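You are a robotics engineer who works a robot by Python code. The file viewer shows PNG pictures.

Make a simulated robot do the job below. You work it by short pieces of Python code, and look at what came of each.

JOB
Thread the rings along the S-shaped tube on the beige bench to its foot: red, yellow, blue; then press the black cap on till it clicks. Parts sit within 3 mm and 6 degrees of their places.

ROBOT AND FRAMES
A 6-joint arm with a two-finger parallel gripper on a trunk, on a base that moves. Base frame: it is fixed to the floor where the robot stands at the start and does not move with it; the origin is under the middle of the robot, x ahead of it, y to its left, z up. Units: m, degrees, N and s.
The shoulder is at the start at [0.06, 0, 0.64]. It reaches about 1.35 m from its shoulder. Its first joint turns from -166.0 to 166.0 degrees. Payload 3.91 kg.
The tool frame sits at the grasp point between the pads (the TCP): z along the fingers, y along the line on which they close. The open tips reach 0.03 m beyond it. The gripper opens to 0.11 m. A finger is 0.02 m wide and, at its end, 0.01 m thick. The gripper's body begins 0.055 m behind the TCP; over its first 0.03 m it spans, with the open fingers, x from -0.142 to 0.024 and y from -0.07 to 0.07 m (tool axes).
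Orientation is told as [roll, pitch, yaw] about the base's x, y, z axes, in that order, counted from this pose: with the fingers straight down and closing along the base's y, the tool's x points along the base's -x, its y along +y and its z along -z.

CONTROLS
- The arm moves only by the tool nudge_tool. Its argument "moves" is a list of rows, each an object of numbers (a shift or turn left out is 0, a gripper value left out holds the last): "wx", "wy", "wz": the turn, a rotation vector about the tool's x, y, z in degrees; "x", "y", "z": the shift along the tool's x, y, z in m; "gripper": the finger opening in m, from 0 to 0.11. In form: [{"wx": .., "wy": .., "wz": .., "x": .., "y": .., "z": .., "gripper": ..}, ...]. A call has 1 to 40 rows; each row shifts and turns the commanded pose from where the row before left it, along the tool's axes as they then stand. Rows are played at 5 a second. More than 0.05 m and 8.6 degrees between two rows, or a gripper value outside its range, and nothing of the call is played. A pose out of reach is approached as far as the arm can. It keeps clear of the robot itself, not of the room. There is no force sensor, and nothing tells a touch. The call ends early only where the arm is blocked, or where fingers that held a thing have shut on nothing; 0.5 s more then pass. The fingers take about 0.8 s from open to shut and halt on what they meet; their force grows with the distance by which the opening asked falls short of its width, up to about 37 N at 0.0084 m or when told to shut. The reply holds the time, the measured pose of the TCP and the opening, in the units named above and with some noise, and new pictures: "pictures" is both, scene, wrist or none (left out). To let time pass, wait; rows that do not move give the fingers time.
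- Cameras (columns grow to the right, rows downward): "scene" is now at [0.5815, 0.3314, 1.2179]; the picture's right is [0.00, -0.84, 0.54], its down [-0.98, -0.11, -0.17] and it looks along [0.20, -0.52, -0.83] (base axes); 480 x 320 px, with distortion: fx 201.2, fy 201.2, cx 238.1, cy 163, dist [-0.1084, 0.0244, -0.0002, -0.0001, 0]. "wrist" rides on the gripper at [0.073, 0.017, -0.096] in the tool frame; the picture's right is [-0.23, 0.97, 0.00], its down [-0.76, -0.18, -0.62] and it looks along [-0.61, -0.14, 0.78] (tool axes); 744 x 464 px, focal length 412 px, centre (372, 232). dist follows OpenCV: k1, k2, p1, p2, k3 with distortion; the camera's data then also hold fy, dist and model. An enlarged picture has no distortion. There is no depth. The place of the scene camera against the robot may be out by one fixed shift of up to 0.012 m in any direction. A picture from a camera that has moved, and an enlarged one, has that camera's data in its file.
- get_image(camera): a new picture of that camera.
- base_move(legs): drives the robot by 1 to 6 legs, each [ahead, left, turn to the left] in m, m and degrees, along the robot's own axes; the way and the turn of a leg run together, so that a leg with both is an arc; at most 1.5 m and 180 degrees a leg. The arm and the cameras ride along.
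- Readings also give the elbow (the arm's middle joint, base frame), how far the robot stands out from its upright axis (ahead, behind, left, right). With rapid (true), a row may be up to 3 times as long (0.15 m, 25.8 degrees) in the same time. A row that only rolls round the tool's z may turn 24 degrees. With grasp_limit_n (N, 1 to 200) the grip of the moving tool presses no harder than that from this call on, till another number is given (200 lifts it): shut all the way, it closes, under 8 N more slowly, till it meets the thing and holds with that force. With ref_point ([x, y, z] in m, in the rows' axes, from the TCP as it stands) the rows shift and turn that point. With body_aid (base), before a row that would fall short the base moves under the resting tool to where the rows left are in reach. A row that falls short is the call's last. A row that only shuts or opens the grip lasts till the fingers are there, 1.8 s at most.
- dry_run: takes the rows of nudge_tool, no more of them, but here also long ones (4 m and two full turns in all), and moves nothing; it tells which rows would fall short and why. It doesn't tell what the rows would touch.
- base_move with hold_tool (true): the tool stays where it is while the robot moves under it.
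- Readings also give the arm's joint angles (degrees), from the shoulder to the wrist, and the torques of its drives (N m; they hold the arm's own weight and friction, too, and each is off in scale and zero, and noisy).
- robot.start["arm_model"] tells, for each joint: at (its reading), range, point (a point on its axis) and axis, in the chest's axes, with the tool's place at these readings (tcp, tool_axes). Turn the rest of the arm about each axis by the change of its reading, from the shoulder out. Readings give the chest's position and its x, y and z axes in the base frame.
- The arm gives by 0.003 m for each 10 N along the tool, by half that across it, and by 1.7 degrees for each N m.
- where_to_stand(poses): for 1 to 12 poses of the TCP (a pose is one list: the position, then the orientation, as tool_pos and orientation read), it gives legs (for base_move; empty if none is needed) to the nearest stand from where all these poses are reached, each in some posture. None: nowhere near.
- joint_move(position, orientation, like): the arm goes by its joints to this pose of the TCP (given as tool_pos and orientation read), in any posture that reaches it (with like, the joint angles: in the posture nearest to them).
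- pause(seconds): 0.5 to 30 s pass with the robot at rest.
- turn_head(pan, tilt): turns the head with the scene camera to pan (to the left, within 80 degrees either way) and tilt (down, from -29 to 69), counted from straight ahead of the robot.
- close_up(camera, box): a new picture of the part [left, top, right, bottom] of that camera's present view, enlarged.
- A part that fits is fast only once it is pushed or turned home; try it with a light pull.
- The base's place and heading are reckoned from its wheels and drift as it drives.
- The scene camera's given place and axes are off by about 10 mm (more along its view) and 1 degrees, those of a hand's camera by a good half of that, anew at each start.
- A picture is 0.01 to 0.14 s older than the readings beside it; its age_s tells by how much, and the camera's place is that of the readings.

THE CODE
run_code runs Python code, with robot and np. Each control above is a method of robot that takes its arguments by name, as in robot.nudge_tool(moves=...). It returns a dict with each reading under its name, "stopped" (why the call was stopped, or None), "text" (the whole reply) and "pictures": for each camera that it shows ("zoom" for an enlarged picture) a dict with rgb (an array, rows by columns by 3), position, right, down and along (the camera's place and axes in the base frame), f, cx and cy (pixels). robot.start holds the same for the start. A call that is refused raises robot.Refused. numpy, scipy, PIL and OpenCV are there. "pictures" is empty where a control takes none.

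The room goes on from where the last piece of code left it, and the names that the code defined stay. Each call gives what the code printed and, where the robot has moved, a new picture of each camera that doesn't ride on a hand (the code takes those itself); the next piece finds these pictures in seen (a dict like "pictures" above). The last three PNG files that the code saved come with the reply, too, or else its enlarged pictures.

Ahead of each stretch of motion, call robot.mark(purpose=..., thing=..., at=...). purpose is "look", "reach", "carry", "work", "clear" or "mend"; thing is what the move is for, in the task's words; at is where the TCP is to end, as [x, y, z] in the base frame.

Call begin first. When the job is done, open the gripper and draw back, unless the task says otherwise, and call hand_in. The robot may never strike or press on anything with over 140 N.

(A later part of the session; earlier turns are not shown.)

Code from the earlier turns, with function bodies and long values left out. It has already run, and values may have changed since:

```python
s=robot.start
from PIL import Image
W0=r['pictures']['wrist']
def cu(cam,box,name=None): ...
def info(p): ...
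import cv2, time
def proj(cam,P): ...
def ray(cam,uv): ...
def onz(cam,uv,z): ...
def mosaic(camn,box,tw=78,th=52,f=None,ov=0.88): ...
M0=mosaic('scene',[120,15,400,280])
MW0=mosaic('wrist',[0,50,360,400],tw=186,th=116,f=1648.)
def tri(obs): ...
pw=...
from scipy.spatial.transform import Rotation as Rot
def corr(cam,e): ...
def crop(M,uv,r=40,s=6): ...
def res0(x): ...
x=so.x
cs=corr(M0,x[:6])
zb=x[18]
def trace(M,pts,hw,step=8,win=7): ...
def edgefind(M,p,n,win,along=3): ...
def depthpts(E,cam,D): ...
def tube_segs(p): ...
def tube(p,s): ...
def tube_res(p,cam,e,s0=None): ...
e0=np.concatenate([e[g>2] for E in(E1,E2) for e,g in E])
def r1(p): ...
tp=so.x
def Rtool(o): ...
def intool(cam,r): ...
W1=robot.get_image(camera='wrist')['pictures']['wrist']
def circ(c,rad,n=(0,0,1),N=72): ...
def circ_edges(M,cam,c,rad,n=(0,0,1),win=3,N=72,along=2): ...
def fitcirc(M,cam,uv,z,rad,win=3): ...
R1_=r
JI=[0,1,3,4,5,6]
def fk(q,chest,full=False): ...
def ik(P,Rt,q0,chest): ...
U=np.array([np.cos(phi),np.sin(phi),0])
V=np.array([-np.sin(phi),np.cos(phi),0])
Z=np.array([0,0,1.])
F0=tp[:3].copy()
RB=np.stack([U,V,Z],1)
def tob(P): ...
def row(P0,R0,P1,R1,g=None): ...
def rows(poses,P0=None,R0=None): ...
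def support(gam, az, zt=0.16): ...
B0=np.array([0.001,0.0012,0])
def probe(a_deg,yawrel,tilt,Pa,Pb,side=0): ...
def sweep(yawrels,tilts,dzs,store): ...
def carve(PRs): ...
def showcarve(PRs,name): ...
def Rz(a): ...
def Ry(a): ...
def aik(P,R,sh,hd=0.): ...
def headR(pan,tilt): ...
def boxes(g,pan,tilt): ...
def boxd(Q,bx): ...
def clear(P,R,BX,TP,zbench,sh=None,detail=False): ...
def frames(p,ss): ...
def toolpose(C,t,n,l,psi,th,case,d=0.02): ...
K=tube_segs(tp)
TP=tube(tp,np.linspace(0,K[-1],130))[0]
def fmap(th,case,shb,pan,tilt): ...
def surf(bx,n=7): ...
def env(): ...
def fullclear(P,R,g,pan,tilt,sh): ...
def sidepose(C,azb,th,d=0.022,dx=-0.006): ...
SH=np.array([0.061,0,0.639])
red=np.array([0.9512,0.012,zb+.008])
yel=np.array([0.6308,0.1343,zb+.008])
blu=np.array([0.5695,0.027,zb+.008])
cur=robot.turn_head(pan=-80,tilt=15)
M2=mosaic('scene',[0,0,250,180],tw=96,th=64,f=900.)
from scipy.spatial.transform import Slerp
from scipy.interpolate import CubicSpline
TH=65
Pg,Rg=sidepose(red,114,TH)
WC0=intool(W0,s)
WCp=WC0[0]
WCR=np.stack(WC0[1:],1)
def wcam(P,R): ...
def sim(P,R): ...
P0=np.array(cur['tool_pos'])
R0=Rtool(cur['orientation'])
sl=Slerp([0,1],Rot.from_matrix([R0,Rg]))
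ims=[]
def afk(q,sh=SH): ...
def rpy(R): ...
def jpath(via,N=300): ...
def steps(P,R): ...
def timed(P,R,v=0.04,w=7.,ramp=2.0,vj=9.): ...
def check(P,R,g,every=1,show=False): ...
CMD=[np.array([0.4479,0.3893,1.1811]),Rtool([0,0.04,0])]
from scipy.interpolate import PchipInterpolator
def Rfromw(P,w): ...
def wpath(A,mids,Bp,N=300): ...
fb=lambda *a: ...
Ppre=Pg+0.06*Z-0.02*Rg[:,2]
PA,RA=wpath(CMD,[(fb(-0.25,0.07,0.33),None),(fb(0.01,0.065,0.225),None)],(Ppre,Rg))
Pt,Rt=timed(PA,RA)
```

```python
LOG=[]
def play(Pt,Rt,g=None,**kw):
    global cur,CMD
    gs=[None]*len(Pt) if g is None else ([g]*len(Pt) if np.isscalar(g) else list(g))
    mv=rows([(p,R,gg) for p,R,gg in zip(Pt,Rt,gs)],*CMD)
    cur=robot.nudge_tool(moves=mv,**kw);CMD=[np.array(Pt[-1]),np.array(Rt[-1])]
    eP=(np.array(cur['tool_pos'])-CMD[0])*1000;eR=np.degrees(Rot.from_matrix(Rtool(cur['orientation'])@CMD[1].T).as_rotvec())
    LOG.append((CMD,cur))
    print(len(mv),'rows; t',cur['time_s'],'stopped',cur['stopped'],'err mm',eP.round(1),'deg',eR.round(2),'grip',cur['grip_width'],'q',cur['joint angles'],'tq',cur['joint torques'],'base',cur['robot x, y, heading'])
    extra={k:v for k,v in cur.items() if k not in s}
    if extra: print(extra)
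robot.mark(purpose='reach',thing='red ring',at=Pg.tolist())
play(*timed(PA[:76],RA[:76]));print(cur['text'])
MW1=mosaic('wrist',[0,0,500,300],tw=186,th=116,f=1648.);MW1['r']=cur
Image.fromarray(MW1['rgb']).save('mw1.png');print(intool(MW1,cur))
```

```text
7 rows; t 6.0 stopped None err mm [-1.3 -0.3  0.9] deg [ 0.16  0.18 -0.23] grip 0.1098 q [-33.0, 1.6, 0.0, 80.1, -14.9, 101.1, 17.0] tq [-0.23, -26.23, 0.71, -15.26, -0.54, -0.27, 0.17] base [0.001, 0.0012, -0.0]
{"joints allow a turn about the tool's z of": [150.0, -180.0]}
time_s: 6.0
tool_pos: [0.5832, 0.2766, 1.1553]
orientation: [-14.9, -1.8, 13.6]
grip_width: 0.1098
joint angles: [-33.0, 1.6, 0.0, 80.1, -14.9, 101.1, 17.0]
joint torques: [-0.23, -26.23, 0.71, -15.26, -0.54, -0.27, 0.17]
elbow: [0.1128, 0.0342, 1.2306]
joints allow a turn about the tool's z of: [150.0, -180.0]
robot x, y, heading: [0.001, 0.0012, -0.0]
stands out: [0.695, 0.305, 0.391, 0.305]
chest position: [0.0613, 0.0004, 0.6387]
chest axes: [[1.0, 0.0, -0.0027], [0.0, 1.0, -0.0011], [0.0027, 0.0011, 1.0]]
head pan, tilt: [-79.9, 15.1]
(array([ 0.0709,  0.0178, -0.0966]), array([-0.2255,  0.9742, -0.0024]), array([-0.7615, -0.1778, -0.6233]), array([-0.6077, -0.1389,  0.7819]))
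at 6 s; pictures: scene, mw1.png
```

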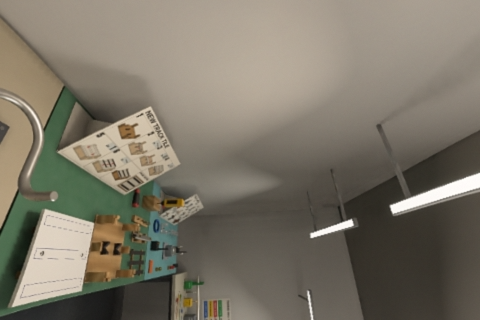

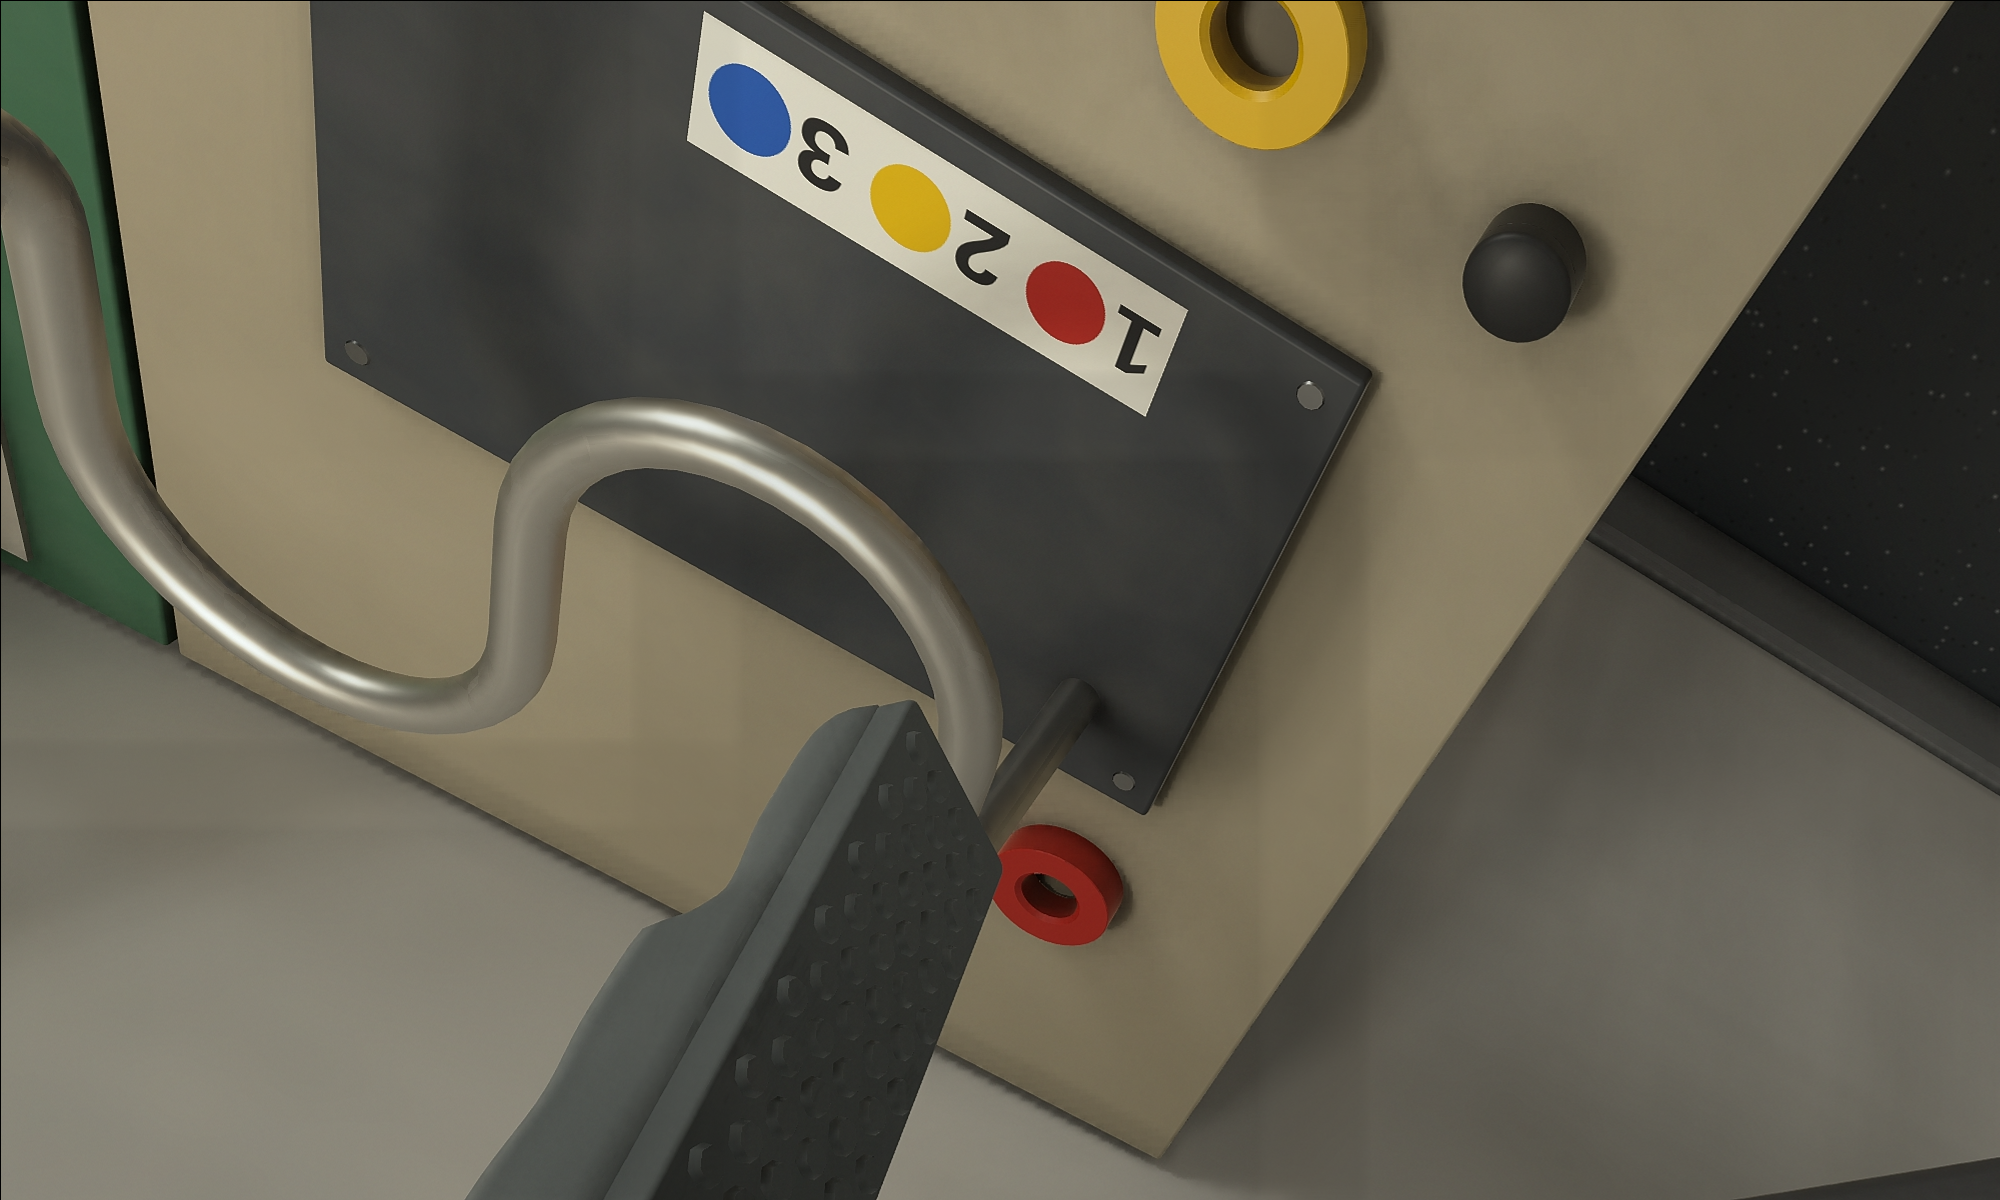

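```python
M3=mosaic('scene',[0,80,90,215],tw=78,th=52,f=900.);Image.fromarray(M3['rgb']).save('m3.png')
w=robot.get_image(camera='wrist')['pictures']['wrist'];print(intool(w,cur));print(np.array(MW1['poses']))
play(*timed(PA[75:206],RA[75:206]));print(cur['text'])
time.sleep(1)
MW2=mosaic('wrist',[200,0,744,300],tw=186,th=116,f=1648.);MW2['r']=cur
Image.fromarray(MW2['rgb']).save('mw2.png');print(intool(MW2,cur));print(np.array(MW2['poses']).std(0))
```

```text
(array([ 0.0709,  0.0178, -0.0966]), array([-0.2255,  0.9742, -0.0024]), array([-0.7615, -0.1778, -0.6233]), array([-0.6077, -0.1389,  0.7819]))
[[0.5017 0.3001 1.2418]
 [0.5017 0.3001 1.2418]
 [0.5017 0.3001 1.2418]
 [0.5017 0.3001 1.2418]
 [0.5017 0.3001 1.2418]
 [0.5017 0.3001 1.2418]
 [0.5017 0.3001 1.2418]
 [0.5017 0.3001 1.2418]
 [0.5017 0.3001 1.2418]]
11 rows; t 8.6 stopped None err mm [-1.7 -1.3  0.8] deg [ 0.2  -0.01  0.05] grip 0.1098 q [-17.8, 22.3, 0.0, 66.3, -41.3, 99.8, -32.1] tq [-0.69, -46.66, 0.85, -15.77, -1.03, -0.02, 0.07] base [0.001, 0.0012, -0.0]
{"joints allow a turn about the tool's z of": [200.0, -140.0]}
time_s: 8.6
tool_pos: [0.8503, 0.1137, 1.074]
orientation: [-34.0, 26.2, 37.6]
grip_width: 0.1098
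joint angles: [-17.8, 22.3, 0.0, 66.3, -41.3, 99.8, -32.1]
joint torques: [-0.69, -46.66, 0.85, -15.77, -1.03, -0.02, 0.07]
elbow: [0.3175, 0.0825, 1.1708]
joints allow a turn about the tool's z of: [200.0, -140.0]
robot x, y, heading: [0.001, 0.0012, -0.0]
stands out: [0.984, 0.305, 0.324, 0.305]
chest position: [0.0625, 0.0013, 0.6386]
chest axes: [[1.0, 0.0, -0.0047], [0.0, 1.0, -0.001], [0.0047, 0.001, 1.0]]
head pan, tilt: [-79.9, 15.1]
(array([ 0.0713,  0.0158, -0.0956]), array([-0.2259,  0.9741,  0.0018]), array([-0.762 , -0.1755, -0.6233]), array([-0.6069, -0.1422,  0.782 ]))
[0. 0. 0.]
at 9 s; pictures: scene, m3.png
```

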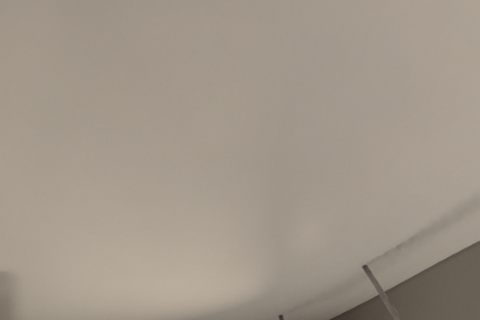

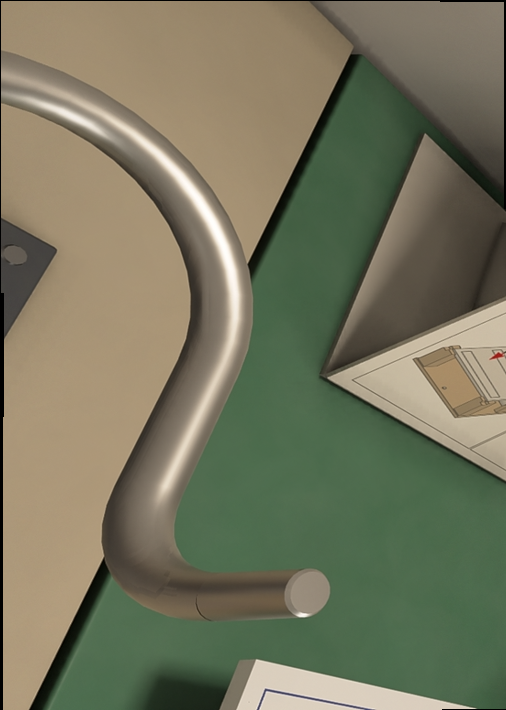

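```python
def camR(c):
    R=np.stack([c['right'],c['down'],c['along']],1);U_,_,Vt=np.linalg.svd(R);return U_@Vt
U_,_,Vt=np.linalg.svd(WCR);WCR=U_@Vt
def toolfromcam(c):
    R=camR(c)@WCR.T;return c['position']-R@WCp,R
for M,(C,rr) in zip((MW1,MW2),LOG):
    P,R=toolfromcam(M);print((P-C[0])*1000,np.degrees(Rot.from_matrix(R@C[1].T).as_rotvec()))
print(intool(W0,s),intool(W1,R1_),intool(MW0,s))
Image.fromarray(MW2['rgb']).save('mw2.png');print(MW2['rgb'].shape)
```

```text
[-0.9184 -0.0209  1.7678] [ 0.217   0.0238 -0.1271]
[-0.0645 -2.4837  1.9379] [ 0.1478 -0.1707  0.226 ]
(array([ 0.0711,  0.0179, -0.0959]), array([-0.2264,  0.9741, -0.0012]), array([-0.7634, -0.1782, -0.6209]), array([-0.605 , -0.1396,  0.7838])) (array([ 0.0713,  0.018 , -0.0959]), array([-0.2264,  0.9741, -0.0003]), array([-0.7629, -0.1775, -0.6216]), array([-0.6056, -0.1405,  0.7832])) (array([ 0.0711,  0.0179, -0.0959]), array([-0.2264,  0.9741, -0.0012]), array([-0.7634, -0.1782, -0.6209]), array([-0.605 , -0.1396,  0.7838]))
(1200, 2176, 3)
at 9 s; pictures: none, as the robot has not moved
```

View /workdir/runs/start0/mw2.png

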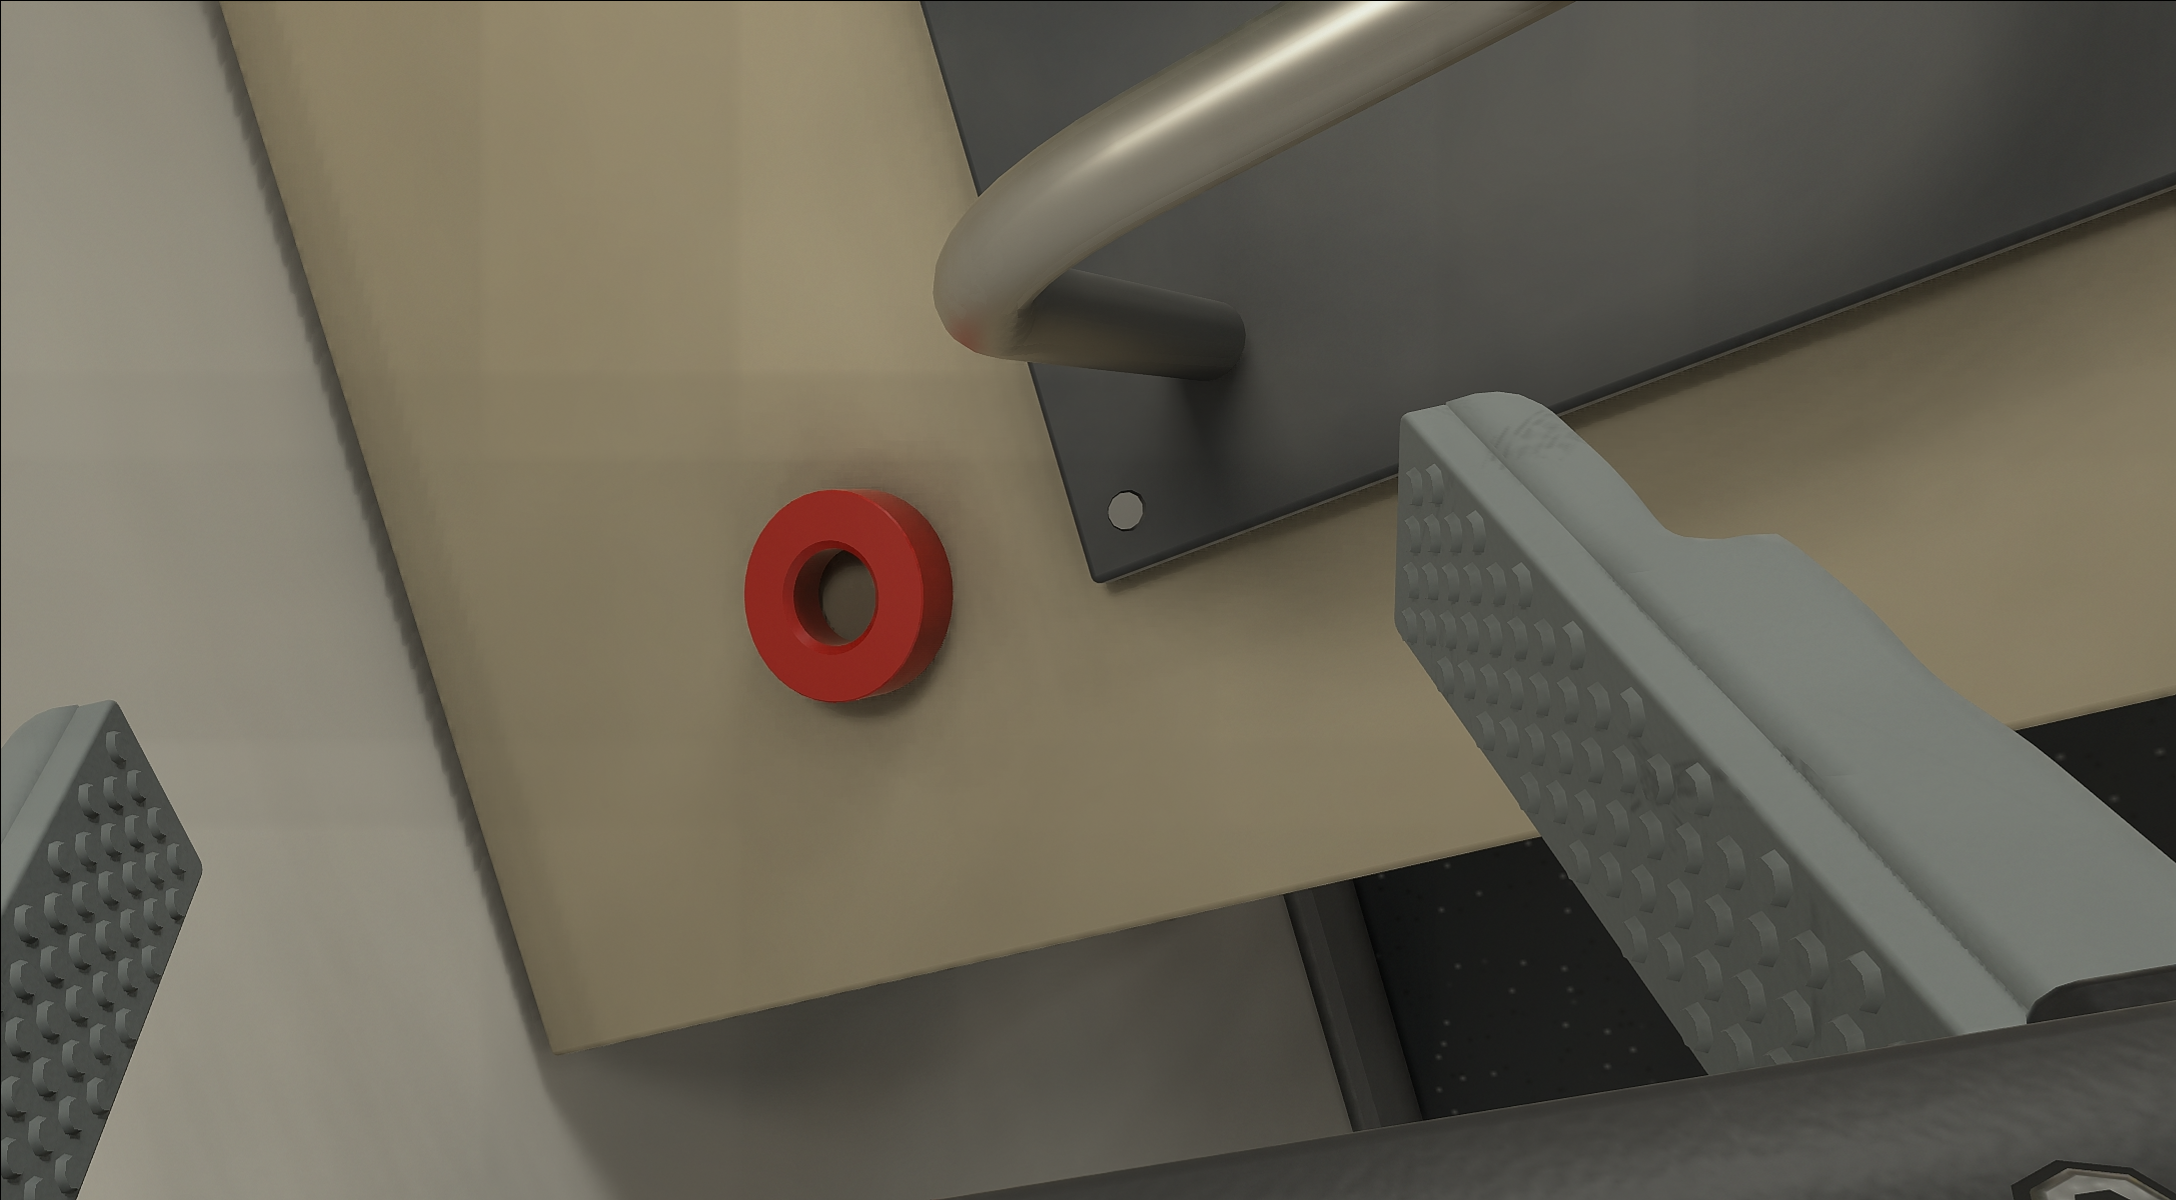

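```python
cur=robot.pause(seconds=0.5);print(cur['text'])
w=robot.get_image(camera='wrist')['pictures']['wrist'];print(intool(w,cur));print(w['position'],MW2['position'])
sc=robot.get_image(camera='scene')['pictures']['scene'];print(intool(sc,cur))
for rr in(s,LOG[0][1],cur):
    P,R=fk(np.array(rr['joint angles'])[JI],(rr['chest position'],rr['chest axes']));print((P-rr['tool_pos'])*1000,rpy(R)-rr['orientation'])
```

```text
time_s: 9.1
tool_pos: [0.8505, 0.1142, 1.0736]
orientation: [-34.1, 26.3, 37.6]
grip_width: 0.1098
joint angles: [-17.9, 22.3, 0.0, 66.4, -41.4, 99.8, -32.1]
joint torques: [-0.21, -47.83, 0.94, -15.67, -1.12, -0.09, 0.18]
elbow: [0.3175, 0.0825, 1.1708]
robot x, y, heading: [0.001, 0.0012, -0.0]
stands out: [0.984, 0.305, 0.324, 0.305]
chest position: [0.0625, 0.0013, 0.6386]
chest axes: [[1.0, -0.0001, -0.0047], [0.0001, 1.0, -0.0011], [0.0047, 0.0011, 1.0]]
head pan, tilt: [-79.9, 15.1]
(array([ 0.0714,  0.0157, -0.0956]), array([-0.2259,  0.9742,  0.0017]), array([-0.7613, -0.1754, -0.6241]), array([-0.6076, -0.1423,  0.7813]))
[0.7838 0.1469 1.1683] [0.7836 0.1464 1.1687]
(array([-0.0791, -0.1177, -0.1088]), array([ 0.0002, -0.1744, -0.9847]), array([ 0.9659,  0.255 , -0.0449]), array([ 0.2589, -0.9511,  0.1685]))
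[-2.8474 -0.9364  0.9614] [ 0.2013 -0.0676  0.0275]
[-2.9613 -0.9499  1.7294] [ 0.0853 -0.1029  0.1334]
[-2.8735 -0.5334  0.9148] [ 0.0465 -0.0441  0.0888]
at 9 s; pictures: scene
```

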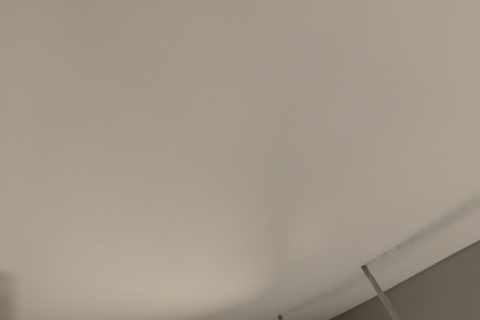

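```python
t=mosaic('wrist',[330,90,516,206],tw=186,th=116,f=1648.)
ox=int(round(MW2['cx']-t['cx']));oy=int(round(MW2['cy']-t['cy']));h,w_=t['rgb'].shape[:2]
a=cv2.cvtColor(MW2['rgb'][oy:oy+h,ox:ox+w_],cv2.COLOR_RGB2GRAY).astype(np.float32);b=cv2.cvtColor(t['rgb'],cv2.COLOR_RGB2GRAY).astype(np.float32)
print(cv2.findTransformECC(a[10:-10,10:-10],b[10:-10,10:-10],np.eye(2,3,dtype=np.float32),cv2.MOTION_TRANSLATION)[1][:,2],MW2['cx']-t['cx']-ox,MW2['cy']-t['cy']-oy)
Xr=onz(MW2,(834,596),0.815);print('predicted shift',proj(t,Xr)+[ox,oy]-(834,596))
# finger corners in the tool frame
ct={'position':np.array([0.073,0.017,-0.096]),'right':WCR[:,0],'down':WCR[:,1],'along':WCR[:,2],'f':1648.,'cx':MW2['cx'],'cy':MW2['cy']}
for uv,y in[((116,699),-.0549),((204,868),-.0549),((1401,415),.0549),((1395,624),.0549),((1707,1073),.0549),((77,1198),-.0549)]:
    d=ray(ct,uv)[0];print(ct['position']+d*(y-ct['position'][1])/d[1])
Image.fromarray(np.hstack([crop(MW2,uv,30,6) for uv in[(116,699),(204,868),(1401,415),(1395,624)]])).save('v.png')
```

```text
[ 1.0719 -0.7424] 0.12624423403735818 0.08739985433351194
predicted shift [[ 0.3493 -1.7577]]
[ 0.0063 -0.0549  0.0422]
[-0.0146 -0.0549  0.0424]
[0.0207 0.0549 0.0138]
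[0.0046 0.0549 0.0134]
[ 0.0041  0.0549 -0.0342]
[-0.0146 -0.0549 -0.0034]
at 9 s; pictures: v.png
```

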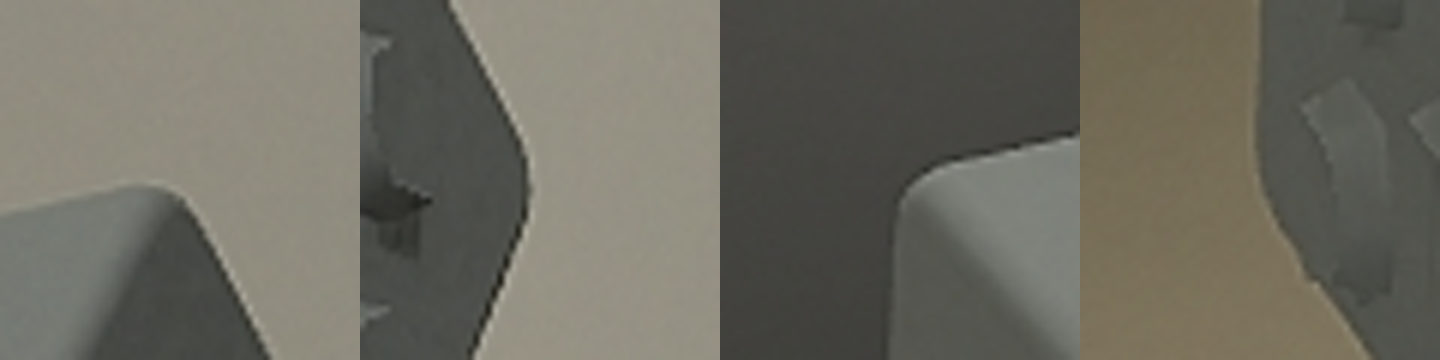

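```python
WCn=np.array([0.073,0.017,-0.096])
def mkcam(pos,Rc,M): return {'position':pos,'right':Rc[:,0],'down':Rc[:,1],'along':Rc[:,2],'f':M['f'],'cx':M['cx'],'cy':M['cy']}
rv=lambda v:cv2.Rodrigues(np.array(v,float))[0]
VIEWS={}
def addview(n,M,rr=None,pts={},rings=(),tub=True):
    v={'M':M,'pts':dict(pts),'rings':list(rings),'tub':tub,'E':{}}
    if rr is not None: v['P']=np.array(rr['tool_pos']);v['R']=Rtool(rr['orientation']);v['g']=rr['grip_width']
    VIEWS[n]=v;X.setdefault('v'+n,np.zeros(6))
X={'he':np.array([0,-0.006,0,0,0,0.]),'tube':tp.copy(),'zb':np.array([zb]),'ring':np.array([.0257,.0118,.016,.002]),'red':red[:2].copy(),'yel':yel[:2].copy(),'blu':blu[:2].copy(),'fin':np.array([.0097,.055,.03]),'ob':np.zeros(3),'zp':np.array([0.0005,0.0003])}
pm2={'A':(853,505),'B':(660,815),'C':(1145,1198),'D':(1250,896),'lab1':(997,1088),'lab2':(1027,1015),'lab3':(782,811),'lab4':(739.5,886)}
for k,uv in pm2.items(): X['p'+k]=onz(cs,uv,tp[2])[0,:2]
addview('s0',M0,None,pm2,['red','yel','blu']);X['vs0']=x[:6].copy();VIEWS['s0']['tip']=(1576,1111)
addview('s2',M2,None,{'C':(393.5,417),'D':(492.5,110.5),'lab1':(112,248),'lab2':(148,161)});X['vs2']=x[:6].copy();VIEWS['s2']['tip']=(727,330)
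addview('w0',MW0,{'tool_pos':[0.4479,0.3893,1.1811],'orientation':[0,0.04,0],'grip_width':0.11},{k:pw[k] for k in['A','B','C','D','lab1','lab2']},['blu'])
addview('w1',MW1,MW1['r'],{'A':(1123.5,781),'B':(1310,395.5),'D':(356,353),'lab1':(704,11),'lab2':(687,140),'lab3':(1145.5,416),'lab4':(1188,310)},['red','yel'])
addview('w2',MW2,MW2['r'],{'A':(1125,510)},['red'])
FC=[((115,699),(1,-1)),((204,869),(-1,-1)),((1401,414),(1,1)),((1394.5,624),(-1,1))]
def hecam(X,M,P=np.zeros(3),R=np.eye(3)): return mkcam(P+R@(WCn+X['he'][:3]),R@WCR@rv(X['he'][3:]),M)
def vtool(X,n):
    v=VIEWS[n];e=X['v'+n];return v['P']+e[:3],rv(e[3:]+X['ob'])@v['R']
def vcam(X,n):
    v=VIEWS[n]
    if 'P' not in v:
        e=X['v'+n];R=camR(v['M']);return mkcam(v['M']['position']+R@e[:3],R@rv(e[3:]),v['M'])
    return hecam(X,v['M'],*vtool(X,n))
def circ_res(cam,e,c,rad,n=Z):
    d=ray(cam,e);t=((c-cam['position'])@n)/(d@n);q=cam['position']+d*t[:,None]-c;rr=np.linalg.norm(q,axis=1);ro=q/rr[:,None]
    tg=np.cross(n,ro);nn=np.cross(d,tg);nn/=np.linalg.norm(nn,axis=1,keepdims=True)
    return (rr-rad)*np.abs((nn*ro).sum(1))/t*cam['f']
def ringcircs(X,k):
    ro,ri,h,ch=X['ring'];z=X['zb'][0];c=lambda dz:np.r_[X[k],z+dz]
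    return {'to':(c(h),ro),'ti':(c(h-ch),ri),'bo':(c(0),ro),'bi':(c(ch),ri)}
def vres(X,n):
    v=VIEWS[n];c=vcam(X,n);r=[];e=X['v'+n]
    for k,uv in v['pts'].items(): r.append((proj(c,np.r_[X['p'+k],X['tube'][2]+X['zp'][int(k[0]=='l')]])[0]-uv)/0.7)
    if 'tip' in v: r.append((proj(c,tube(X['tube'],tube_segs(X['tube'])[-1])[0])[0]-v['tip'])/1.0)
    for k,uv in v.get('rc',{}).items():
        if not v['E']: r.append((proj(c,ringcircs(X,k)['to'][0])[0]-uv)/2)
    for k,E in v['E'].items():
        if len(E[0])==0: continue
        if k=='tube': r.append(tube_res(X['tube'],c,E[0],E[1])/0.8)
        else: r.append(circ_res(c,E[0],*ringcircs(X,k[0])[k[1]])/0.8)
    r+=[e[:3]/0.0005,e[3:]/0.0015] if 'P' in v else [e[:3]/0.02,e[3:]/0.03]
    return np.concatenate(r)
def gres(X):
    c=hecam(X,MW2);a,b,z=X['fin'];r=[(proj(c,[a*sx,b*sy,z])[0]-uv)/1.5 for uv,(sx,sy) in FC]
    for uv,sy in[((1707,1073),1),((77,1198),-1)]:
        d=ray(c,uv)[0];r.append([((c['position']+d*(sy*b-c['position'][1])/d[1])[0]+a)/0.0002])
    r+=[(X['fin']-[.01,.0551,.03])/[.001,.0004,.002],X['he'][:3]/0.006,X['he'][3:]/0.012,X['ob']/0.003,(X['zp']-[.0005,.0003])/[0.0007,0.0002],[(X['tube'][2]-X['zb'][0]-.008)/.003],(X['ring']-[.0257,.0118,.016,.002])/[.002,.002,.002,.0005]]
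    dt=(X['tube']-tp)/0.02;r.append(dt)
    return np.concatenate(r)
def BA(free,loss='cauchy',its=12):
    names=list(VIEWS)
    for it in range(its):
        base=[gres(X)]+[vres(X,n) for n in names];off=np.r_[0,np.cumsum([len(b) for b in base])];r0=np.concatenate(base);cols=[]
        for k in free:
            for i in range(len(X[k])):
                X[k][i]+=1e-6;col=np.zeros(len(r0))
                if k[0]=='v': j=names.index(k[1:])+1;col[off[j]:off[j+1]]=vres(X,k[1:])-base[j]
                else: col=np.concatenate([gres(X)]+[vres(X,n) for n in names])-r0
                X[k][i]-=1e-6;cols.append(col/1e-6)
        J=np.array(cols).T;w=1/(1+(r0/1.5)**2) if loss=='cauchy' else np.ones(len(r0))
        w[:off[1]]=1
        for j in range(1,len(base)): w[off[j+1]-6:off[j+1]]=1
        H=J.T@(J*w[:,None])+np.eye(J.shape[1]);dx=-np.linalg.solve(H,J.T@(w*r0));i=0
        for k in free: X[k]=X[k]+dx[i:i+len(X[k])];i+=len(X[k])
        if abs(dx).max()<2e-5:break
    sd=np.sqrt(np.diag(np.linalg.inv(H)));i=0;SD={}
    for k in free: SD[k]=sd[i:i+len(X[k])];i+=len(X[k])
    return SD
def visible(cam,Q,v,skip=None):
    o=cam['position'];D=Q-o;L=np.linalg.norm(D,axis=1);d=D/L[:,None];uv=proj(cam,Q);h,w=v['M']['rgb'].shape[:2]
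    ok=(D@cam['along']>0.03)&(uv[:,0]>14)&(uv[:,0]<w-14)&(uv[:,1]>14)&(uv[:,1]<h-14)
    if 'P' in v:
        ts=np.arange(0.02,0.2,0.002);S_=(o+d[:,None]*ts[None,:,None]-v['P'])@v['R'];BX=boxes(v['g'],-80,15)
        for k in('f1','f2','palm'): ok&=~((boxd(S_,BX[k])<(0.002 if k!='palm' else 0.003))&(ts[None]<L[:,None])).any(1)
        if 'held' in v:
            c,a=v['held'];Y=S_-c;ax=Y@a;ok&=~((abs(ax)<0.0095)&(np.linalg.norm(Y-ax[...,None]*a,axis=-1)<0.028)&(ts[None]<L[:,None])).any(1)
    sT=np.linspace(0,tube_segs(X['tube'])[-1],400);T_=tube(X['tube'],sT)[0]-o;al=d@T_.T;pe=np.sqrt(np.maximum((T_**2).sum(1)[None]-al**2,0))
    m=(pe<0.0095)&(al<L[:,None]+(0.0 if skip is None else 1))&(al>0)
    if skip is not None: m&=abs(sT[None]-skip[:,None])>0.016
    return ok&~m.any(1)
def tubesil(cam,p,step=0.004):
    ss=np.arange(0.008,tube_segs(p)[-1]-0.006,step);P,T=tube(p,ss);D=P-cam['position'];Dp=D-T*(D*T).sum(1,keepdims=True);L=np.linalg.norm(Dp,axis=1,keepdims=True);Dp/=L;n=np.cross(T,Dp);r=p[-1]/2;k=np.minimum(r/L,0.99)
    Q=np.concatenate([P+r*(sg*np.sqrt(1-k*k)*n-k*Dp) for sg in(1,-1)]);return Q,np.tile(T,(2,1)),np.tile(ss,2)
def findat(v,cam,Q,T,win,thr=2.,along=3):
    p=proj(cam,Q);t=proj(cam,Q+1e-4*T)-p;t/=np.linalg.norm(t,axis=1,keepdims=True)
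    e,g=edgefind(v['M'],p,np.stack([-t[:,1],t[:,0]],1),win,along);return e,g>thr
def measure(n,win):
    v=VIEWS[n];cam=vcam(X,n);v['E']={}
    if v['tub']:
        Q,T,ss=tubesil(cam,X['tube']);m=visible(cam,Q,v,ss)
        if m.any(): e,ok=findat(v,cam,Q[m],T[m],win);v['E']['tube']=(e[ok],ss[m][ok])
    for k in v['rings']:
        cc=ringcircs(X,k)
        for kk,(c,rad) in cc.items():
            Q=circ(c,rad,N=48 if kk[1]=='o' else 32);T=np.cross(Z,Q-c);m=visible(cam,Q,v);fc=((Q-c)*(cam['position']-Q)).sum(1)/rad/np.linalg.norm(cam['position']-c)
            if kk=='bo': m&=fc>0.15
            if kk=='bi':
                ct_=cc['ti'][0];q=Q+(cam['position']-Q)*((ct_[2]-c[2])/(cam['position'][2]-c[2]));m&=np.linalg.norm(q-ct_,axis=1)<rad-0.0015
            if m.any(): e,ok=findat(v,cam,Q[m],T[m],min(win,5),along=2);v['E'][(k,kk)]=(e[ok],)
VIEWS['s0']['rc']={'red':(934,406),'yel':(668,1066),'blu':(904,1238)};VIEWS['w0']['rc']={'blu':(466,499)};VIEWS['w1']['rc']={'red':(1047,896),'yel':(1252,39)};VIEWS['w2']['rc']={'red':(834,596)}
SD=BA([k for k in X if k!='ring'],loss='lin')
for k in X: print(k,X[k],SD.get(k))
```

```text
he [-0.0023 -0.0051 -0.0003 -0.0028 -0.0059  0.0066] [0.0006 0.0004 0.0018 0.0024 0.0024 0.001 ]
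tube [0.8561 0.0377 0.8086 0.1325 0.0403 2.6482 0.0514 0.061  3.1351 0.0404 0.0612 3.135  0.0507 0.0426 0.0291 0.0162] [0.0183 0.0187 0.0032 0.0161 0.0182 0.0199 0.0182 0.015  0.0199 0.0182 0.015  0.02   0.0182 0.0154 0.0161 0.02  ]
zb [0.7978] [0.0036]
ring [0.0257 0.0118 0.016  0.002 ] None
red [ 0.9496 -0.001 ] [0.0019 0.0025]
yel [0.628  0.1242] [0.001  0.0018]
blu [0.5658 0.0166] [0.0011 0.0025]
fin [0.0096 0.0551 0.0307] [0.0001 0.0004 0.0017]
ob [0.0005 0.0009 0.0013] [0.0028 0.0027 0.0025]
zp [-0.0004  0.0004] [0.0006 0.0002]
pA [0.8873 0.0403] [0.0014 0.002 ]
pB [0.7256 0.1287] [0.001  0.0016]
pC [ 0.5846 -0.1294] [0.0011 0.003 ]
pD [ 0.7462 -0.218 ] [0.0014 0.0034]
plab1 [ 0.631  -0.0376] [0.001  0.0024]
plab2 [ 0.6659 -0.0568] [0.001  0.0025]
plab3 [0.7375 0.0747] [0.0011 0.0019]
plab4 [0.7027 0.0938] [0.001  0.0018]
vs0 [ 0.0129  0.0078  0.0081 -0.0248 -0.0161 -0.0107] [0.0016 0.0014 0.0022 0.0033 0.004  0.0029]
vs2 [ 0.0043  0.0021  0.0075 -0.0274 -0.0121 -0.0118] [0.0045 0.0022 0.0022 0.003  0.0084 0.0039]
vw0 [ 0.      0.0001 -0.0002  0.0006  0.0004 -0.    ] [0.0005 0.0005 0.0005 0.0012 0.0013 0.0012]
vw1 [-0.      0.      0.0001 -0.0003 -0.0001  0.0006] [0.0004 0.0004 0.0005 0.0012 0.0012 0.0012]
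vw2 [-0.     -0.0001  0.     -0.0001 -0.     -0.0002] [0.0005 0.0005 0.0005 0.0015 0.0015 0.0015]
at 9 s; pictures: none, as the robot has not moved
```

```python
c_=vcam(X,'s0');ss_=np.linspace(0,tube_segs(tp)[-1],500);Q_=tube(tp,ss_)[0]-cs['position'];s0_=ss_[np.linalg.norm(np.cross(Q_[None],ray(cs,e0)[:,None]),axis=2).argmin(1)]
gd=abs(tube_res(tp,cs,e0))<1;VIEWS['s0']['E']={'tube':(e0[gd],s0_[gd])};X['tube'][:2]+=[-0.002,-0.012]
BA(['tube'],loss='lin')
def report(names=None):
    for n in names or VIEWS:
        v=VIEWS[n];c=vcam(X,n);o=[]
        for k,E in v['E'].items():
            if len(E[0])==0: continue
            r_=tube_res(X['tube'],c,*E) if k=='tube' else circ_res(c,E[0],*ringcircs(X,k[0])[k[1]]);o.append(f"{''.join(k)}:{len(r_)}/{np.median(abs(r_)):.2f}")
        print(n,(X['v'+n]*1000).round(1),' '.join(o))
def overlay(n,name,sc=0.6):
    v=VIEWS[n];c=vcam(X,n);im=v['M']['rgb'].copy();Q=tubesil(c,X['tube'])[0];Q=Q[(Q-c['position'])@c['along']>0.02]
    Q=np.concatenate([Q]+[circ(*cc,N=24) for k in v['rings'] for cc in ringcircs(X,k).values()])
    for p_ in proj(c,Q): cv2.circle(im,tuple(np.round(np.clip(p_,-99,9999)).astype(int)),2,(0,255,0),-1)
    im=cv2.resize(im,None,fx=sc,fy=sc,interpolation=cv2.INTER_AREA)
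    if name: Image.fromarray(im).save(name)
    return im
t0=time.time()
for win in(9,5,3):
    for n in VIEWS: measure(n,win)
    SD=BA(list(X))
print(time.time()-t0);report()
def showX():
    for k in X:
        if k[0] not in 'pv': print(k,X[k],(SD[k]*1000).round(1) if k in SD else '')
showX();overlay('w1','v.png');
```

```text
11.301355123519897
s0 [ 13.6   7.4   7.1 -25.2 -17.3 -11. ] tube:348/0.12 redto:48/0.18 redti:32/0.13 redbo:20/0.23 redbi:7/0.08 yelto:48/0.17 yelti:32/0.14 yelbo:17/0.06 yelbi:11/0.07 bluto:48/0.11 bluti:32/0.08 blubo:19/0.05 blubi:10/0.13
s2 [  7.1   3.4   9.6 -25.4 -18.5 -11. ] tube:98/0.11
w0 [ 0.2 -0.1 -0.2  0.5  0.3 -0. ] tube:23/0.07 bluto:48/0.08 bluti:32/0.07 blubo:20/0.06 blubi:10/0.07
w1 [-0.2  0.2  0.4 -0.4 -0.5  0.8] tube:247/0.14 redto:32/0.15 redti:28/0.09 redbo:19/0.04 redbi:6/0.40 yelto:28/0.10 yelti:22/0.13 yelbo:5/0.34 yelbi:10/0.10
w2 [ 0.1 -0.1 -0.1 -0.1  0.5 -0.5] tube:73/0.23 redto:48/0.12 redti:32/0.13 redbo:18/0.11 redbi:11/0.08
he [-0.0021 -0.0053 -0.0013 -0.0031 -0.0042  0.0066] [0.5 0.3 1.5 1.6 1.7 1. ]
tube [0.8501 0.0308 0.8101 0.1338 0.0401 2.6419 0.0497 0.0598 3.1358 0.0406 0.0599 3.1346 0.0498 0.0402 0.0275 0.016 ] [0.8 1.1 1.9 0.7 0.4 2.3 0.3 0.1 2.4 0.4 0.1 2.7 0.3 0.3 0.4 0. ]
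zb [0.8002] [1.9]
ring [0.0258 0.0119 0.0152 0.0016] [0.1 0.  0.1 0.1]
red [ 0.9497 -0.0001] [1.  1.4]
yel [0.6285 0.1248] [0.6 0.8]
blu [0.5662 0.0175] [0.7 0.9]
fin [0.0096 0.0551 0.0298] [0.1 0.4 1.4]
ob [0.0002 0.0014 0.001 ] [1.5 1.7 2.1]
zp [-0.0001  0.0004] [0.5 0.2]
at 9 s; pictures: v.png
```

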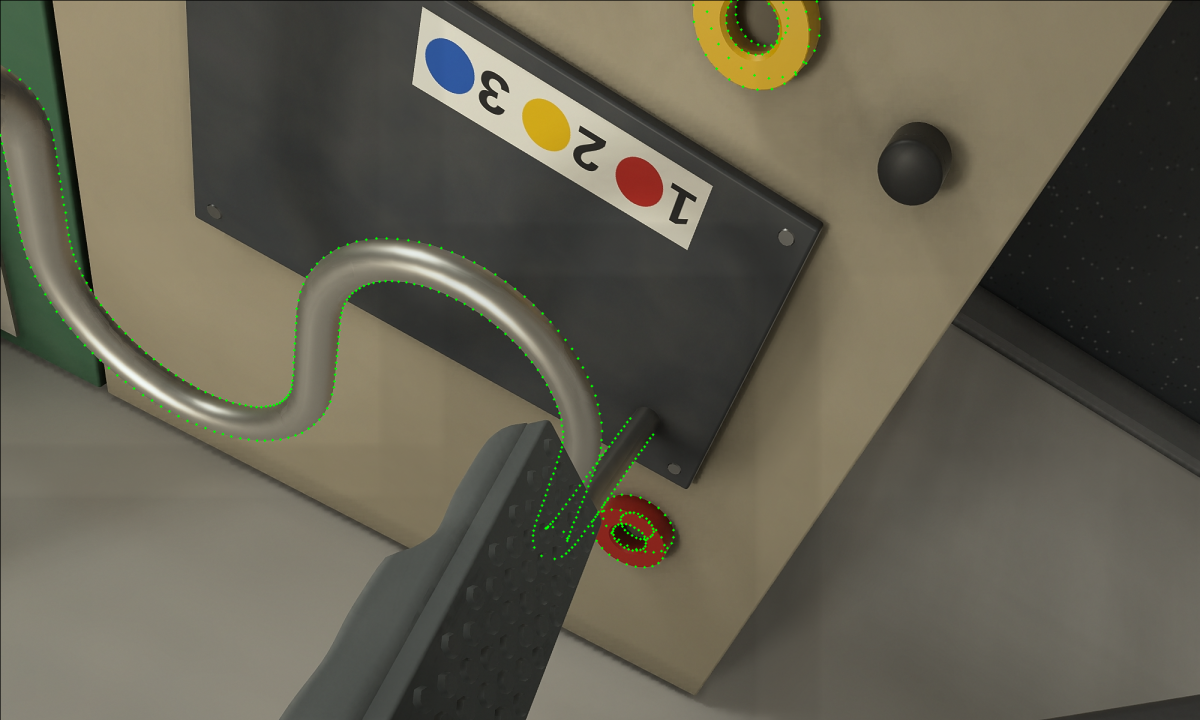

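```python
def update():
    global tp,zb,U,V,F0,RB,TP,K,red,yel,blu,HR
    tp=X['tube'].copy();zb=X['zb'][0];phi=tp[5]-np.pi;U=np.array([np.cos(phi),np.sin(phi),0]);V=np.cross(Z,U);F0=tp[:3].copy();RB=np.stack([U,V,Z],1)
    K=tube_segs(tp);TP=tube(tp,np.linspace(0,K[-1]-0.003,130))[0];HR=X['ring'][2]
    red,yel,blu=[np.r_[X[k],zb+HR/2] for k in('red','yel','blu')]
update();c0=vcam(X,'s0');c2=vcam(X,'s2')
print('bench',tob(onz(c0,[(126,1093),(895,87),(1420,708),(1133,1658)],zb)),tob(onz(vcam(X,'w2'),[(555,1055),(1283,895),(2100,711)],zb)))
for nm,a,b in[('white',(1393,1268),(678,503)),('white',(1593,1440),(851,635)),('white',(1290,1683),(603,810)),('sign',(1432,1030),(700,297)),('sign',(1735,1340),(961,581)),('sign5',(1662,893),(884,214))]:
    Pq,e=tri([(c0,a),(c2,b)]);print(nm,tob(Pq),e)
print(tob(onz(c0,[(842,471),(617,822),(1151,1232),(1268,893)],tp[2])),tob([red,yel,blu]))
GR=np.array([-0.006,0,0.023])
def ringpose(ss,psi,th=TH,gr=GR):
    C,t,n,l=frames(tp,ss);P,R=toolpose(C,t,n,l,np.asarray(psi,float),th,-1,0.);return P-R@gr,R
ss=np.linspace(K[-1]+0.025,0.008,130);ps=np.arange(-120,130,4.)
Cc,tt,nn,ll=[a[:,None,:] for a in frames(tp,ss)]
P,R=toolpose(Cc,tt,nn,ll,ps[None,:],TH,-1,0.);P=P-R@GR;Qm,Wm,Em=aik(P,R,SH);BX=boxes(0.052,-80,15)
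o=clear(P,R,BX,TP,zb,SH,True);CL=np.min([v for k,v in o.items() if not k.endswith('_z') and k not in('f1','f2')],0)
for k in('body','cam','head','neck','palm'):
    Q=(np.einsum('...ij,nj->...ni',R,surf(BX[k],4))+P[...,None,:]-F0)@RB
    for n_,e in env().items(): CL=np.minimum(CL,boxd(Q,e).min(-1))
Q=(Wm[...,None,:]+np.linspace(0,1,12)[:,None]*(Em-Wm)[...,None,:]-F0)@RB
for n_,e in env().items(): CL=np.minimum(CL,boxd(Q,e).min(-1)-0.06)
def drawmap(path=None):
    im=cv2.applyColorMap((np.clip(CL/0.04,0,1)*255).astype(np.uint8),cv2.COLORMAP_BONE)[...,::-1].copy();ok=CL>0
    im[ok&(abs(Qm[...,5])>168)]=(255,0,0);im[ok&(Qm[...,4]>112)]=(0,0,255);im[ok&((abs(Qm[...,3])>160)|(Qm[...,4]<20))]=(0,200,0);im[ok&(Qm[...,2]>145)]=(230,200,0)
    im=cv2.resize(im,None,fx=10,fy=7,interpolation=0)
    for k in K[1:]: y=int(np.interp(-k,-ss,np.arange(len(ss)))*7+3);im[y,:]=(255,128,0)
    for p_ in(-90,-45,0,45,90): im[:,int((p_+120)/4*10+5)]=(128,128,128)
    if path is not None:
        for i,p_ in enumerate(path): cv2.circle(im,(int((p_+120)/4*10+5),i*7+3),2,(255,0,255),-1)
    Image.fromarray(im).save('v.png')
print(K);drawmap()
```

```text
bench [[-0.3405  0.1189 -0.0099]
 [ 0.2569  0.1182 -0.0099]
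 [ 0.2551 -0.359  -0.0099]
 [-0.3385 -0.3571 -0.0099]] [[ 0.2558  0.1189 -0.0099]
 [ 0.0208  0.1198 -0.0099]
 [-0.1229  0.1195 -0.0099]]
white [[-0.12   -0.4008  0.0358]] [0.0001, 0.0001]
white [[-0.1226 -0.594   0.0395]] [0.0001, 0.0001]
white [[-0.3198 -0.4018  0.0349]] [0.0003, 0.0003]
sign [[ 0.001  -0.3678  0.0487]] [0.0003, 0.0003]
sign [[ 0.0538 -0.8392 -0.0054]] [0.0003, 0.0003]
sign5 [[ 0.1261 -0.4339  0.1127]] [0.0006, 0.0006]
[[ 0.0367  0.0391  0.    ]
 [-0.1707  0.0396  0.    ]
 [-0.1691 -0.2767  0.    ]
 [ 0.0371 -0.2777  0.    ]] [[ 0.1022  0.0207 -0.0023]
 [-0.2396 -0.0237 -0.0023]
 [-0.2428 -0.1476 -0.0023]]
[0.     0.0937 0.1567 0.2064 0.394  0.4345 0.6222 0.6719 0.735  0.7625]
at 9 s; pictures: v.png
```

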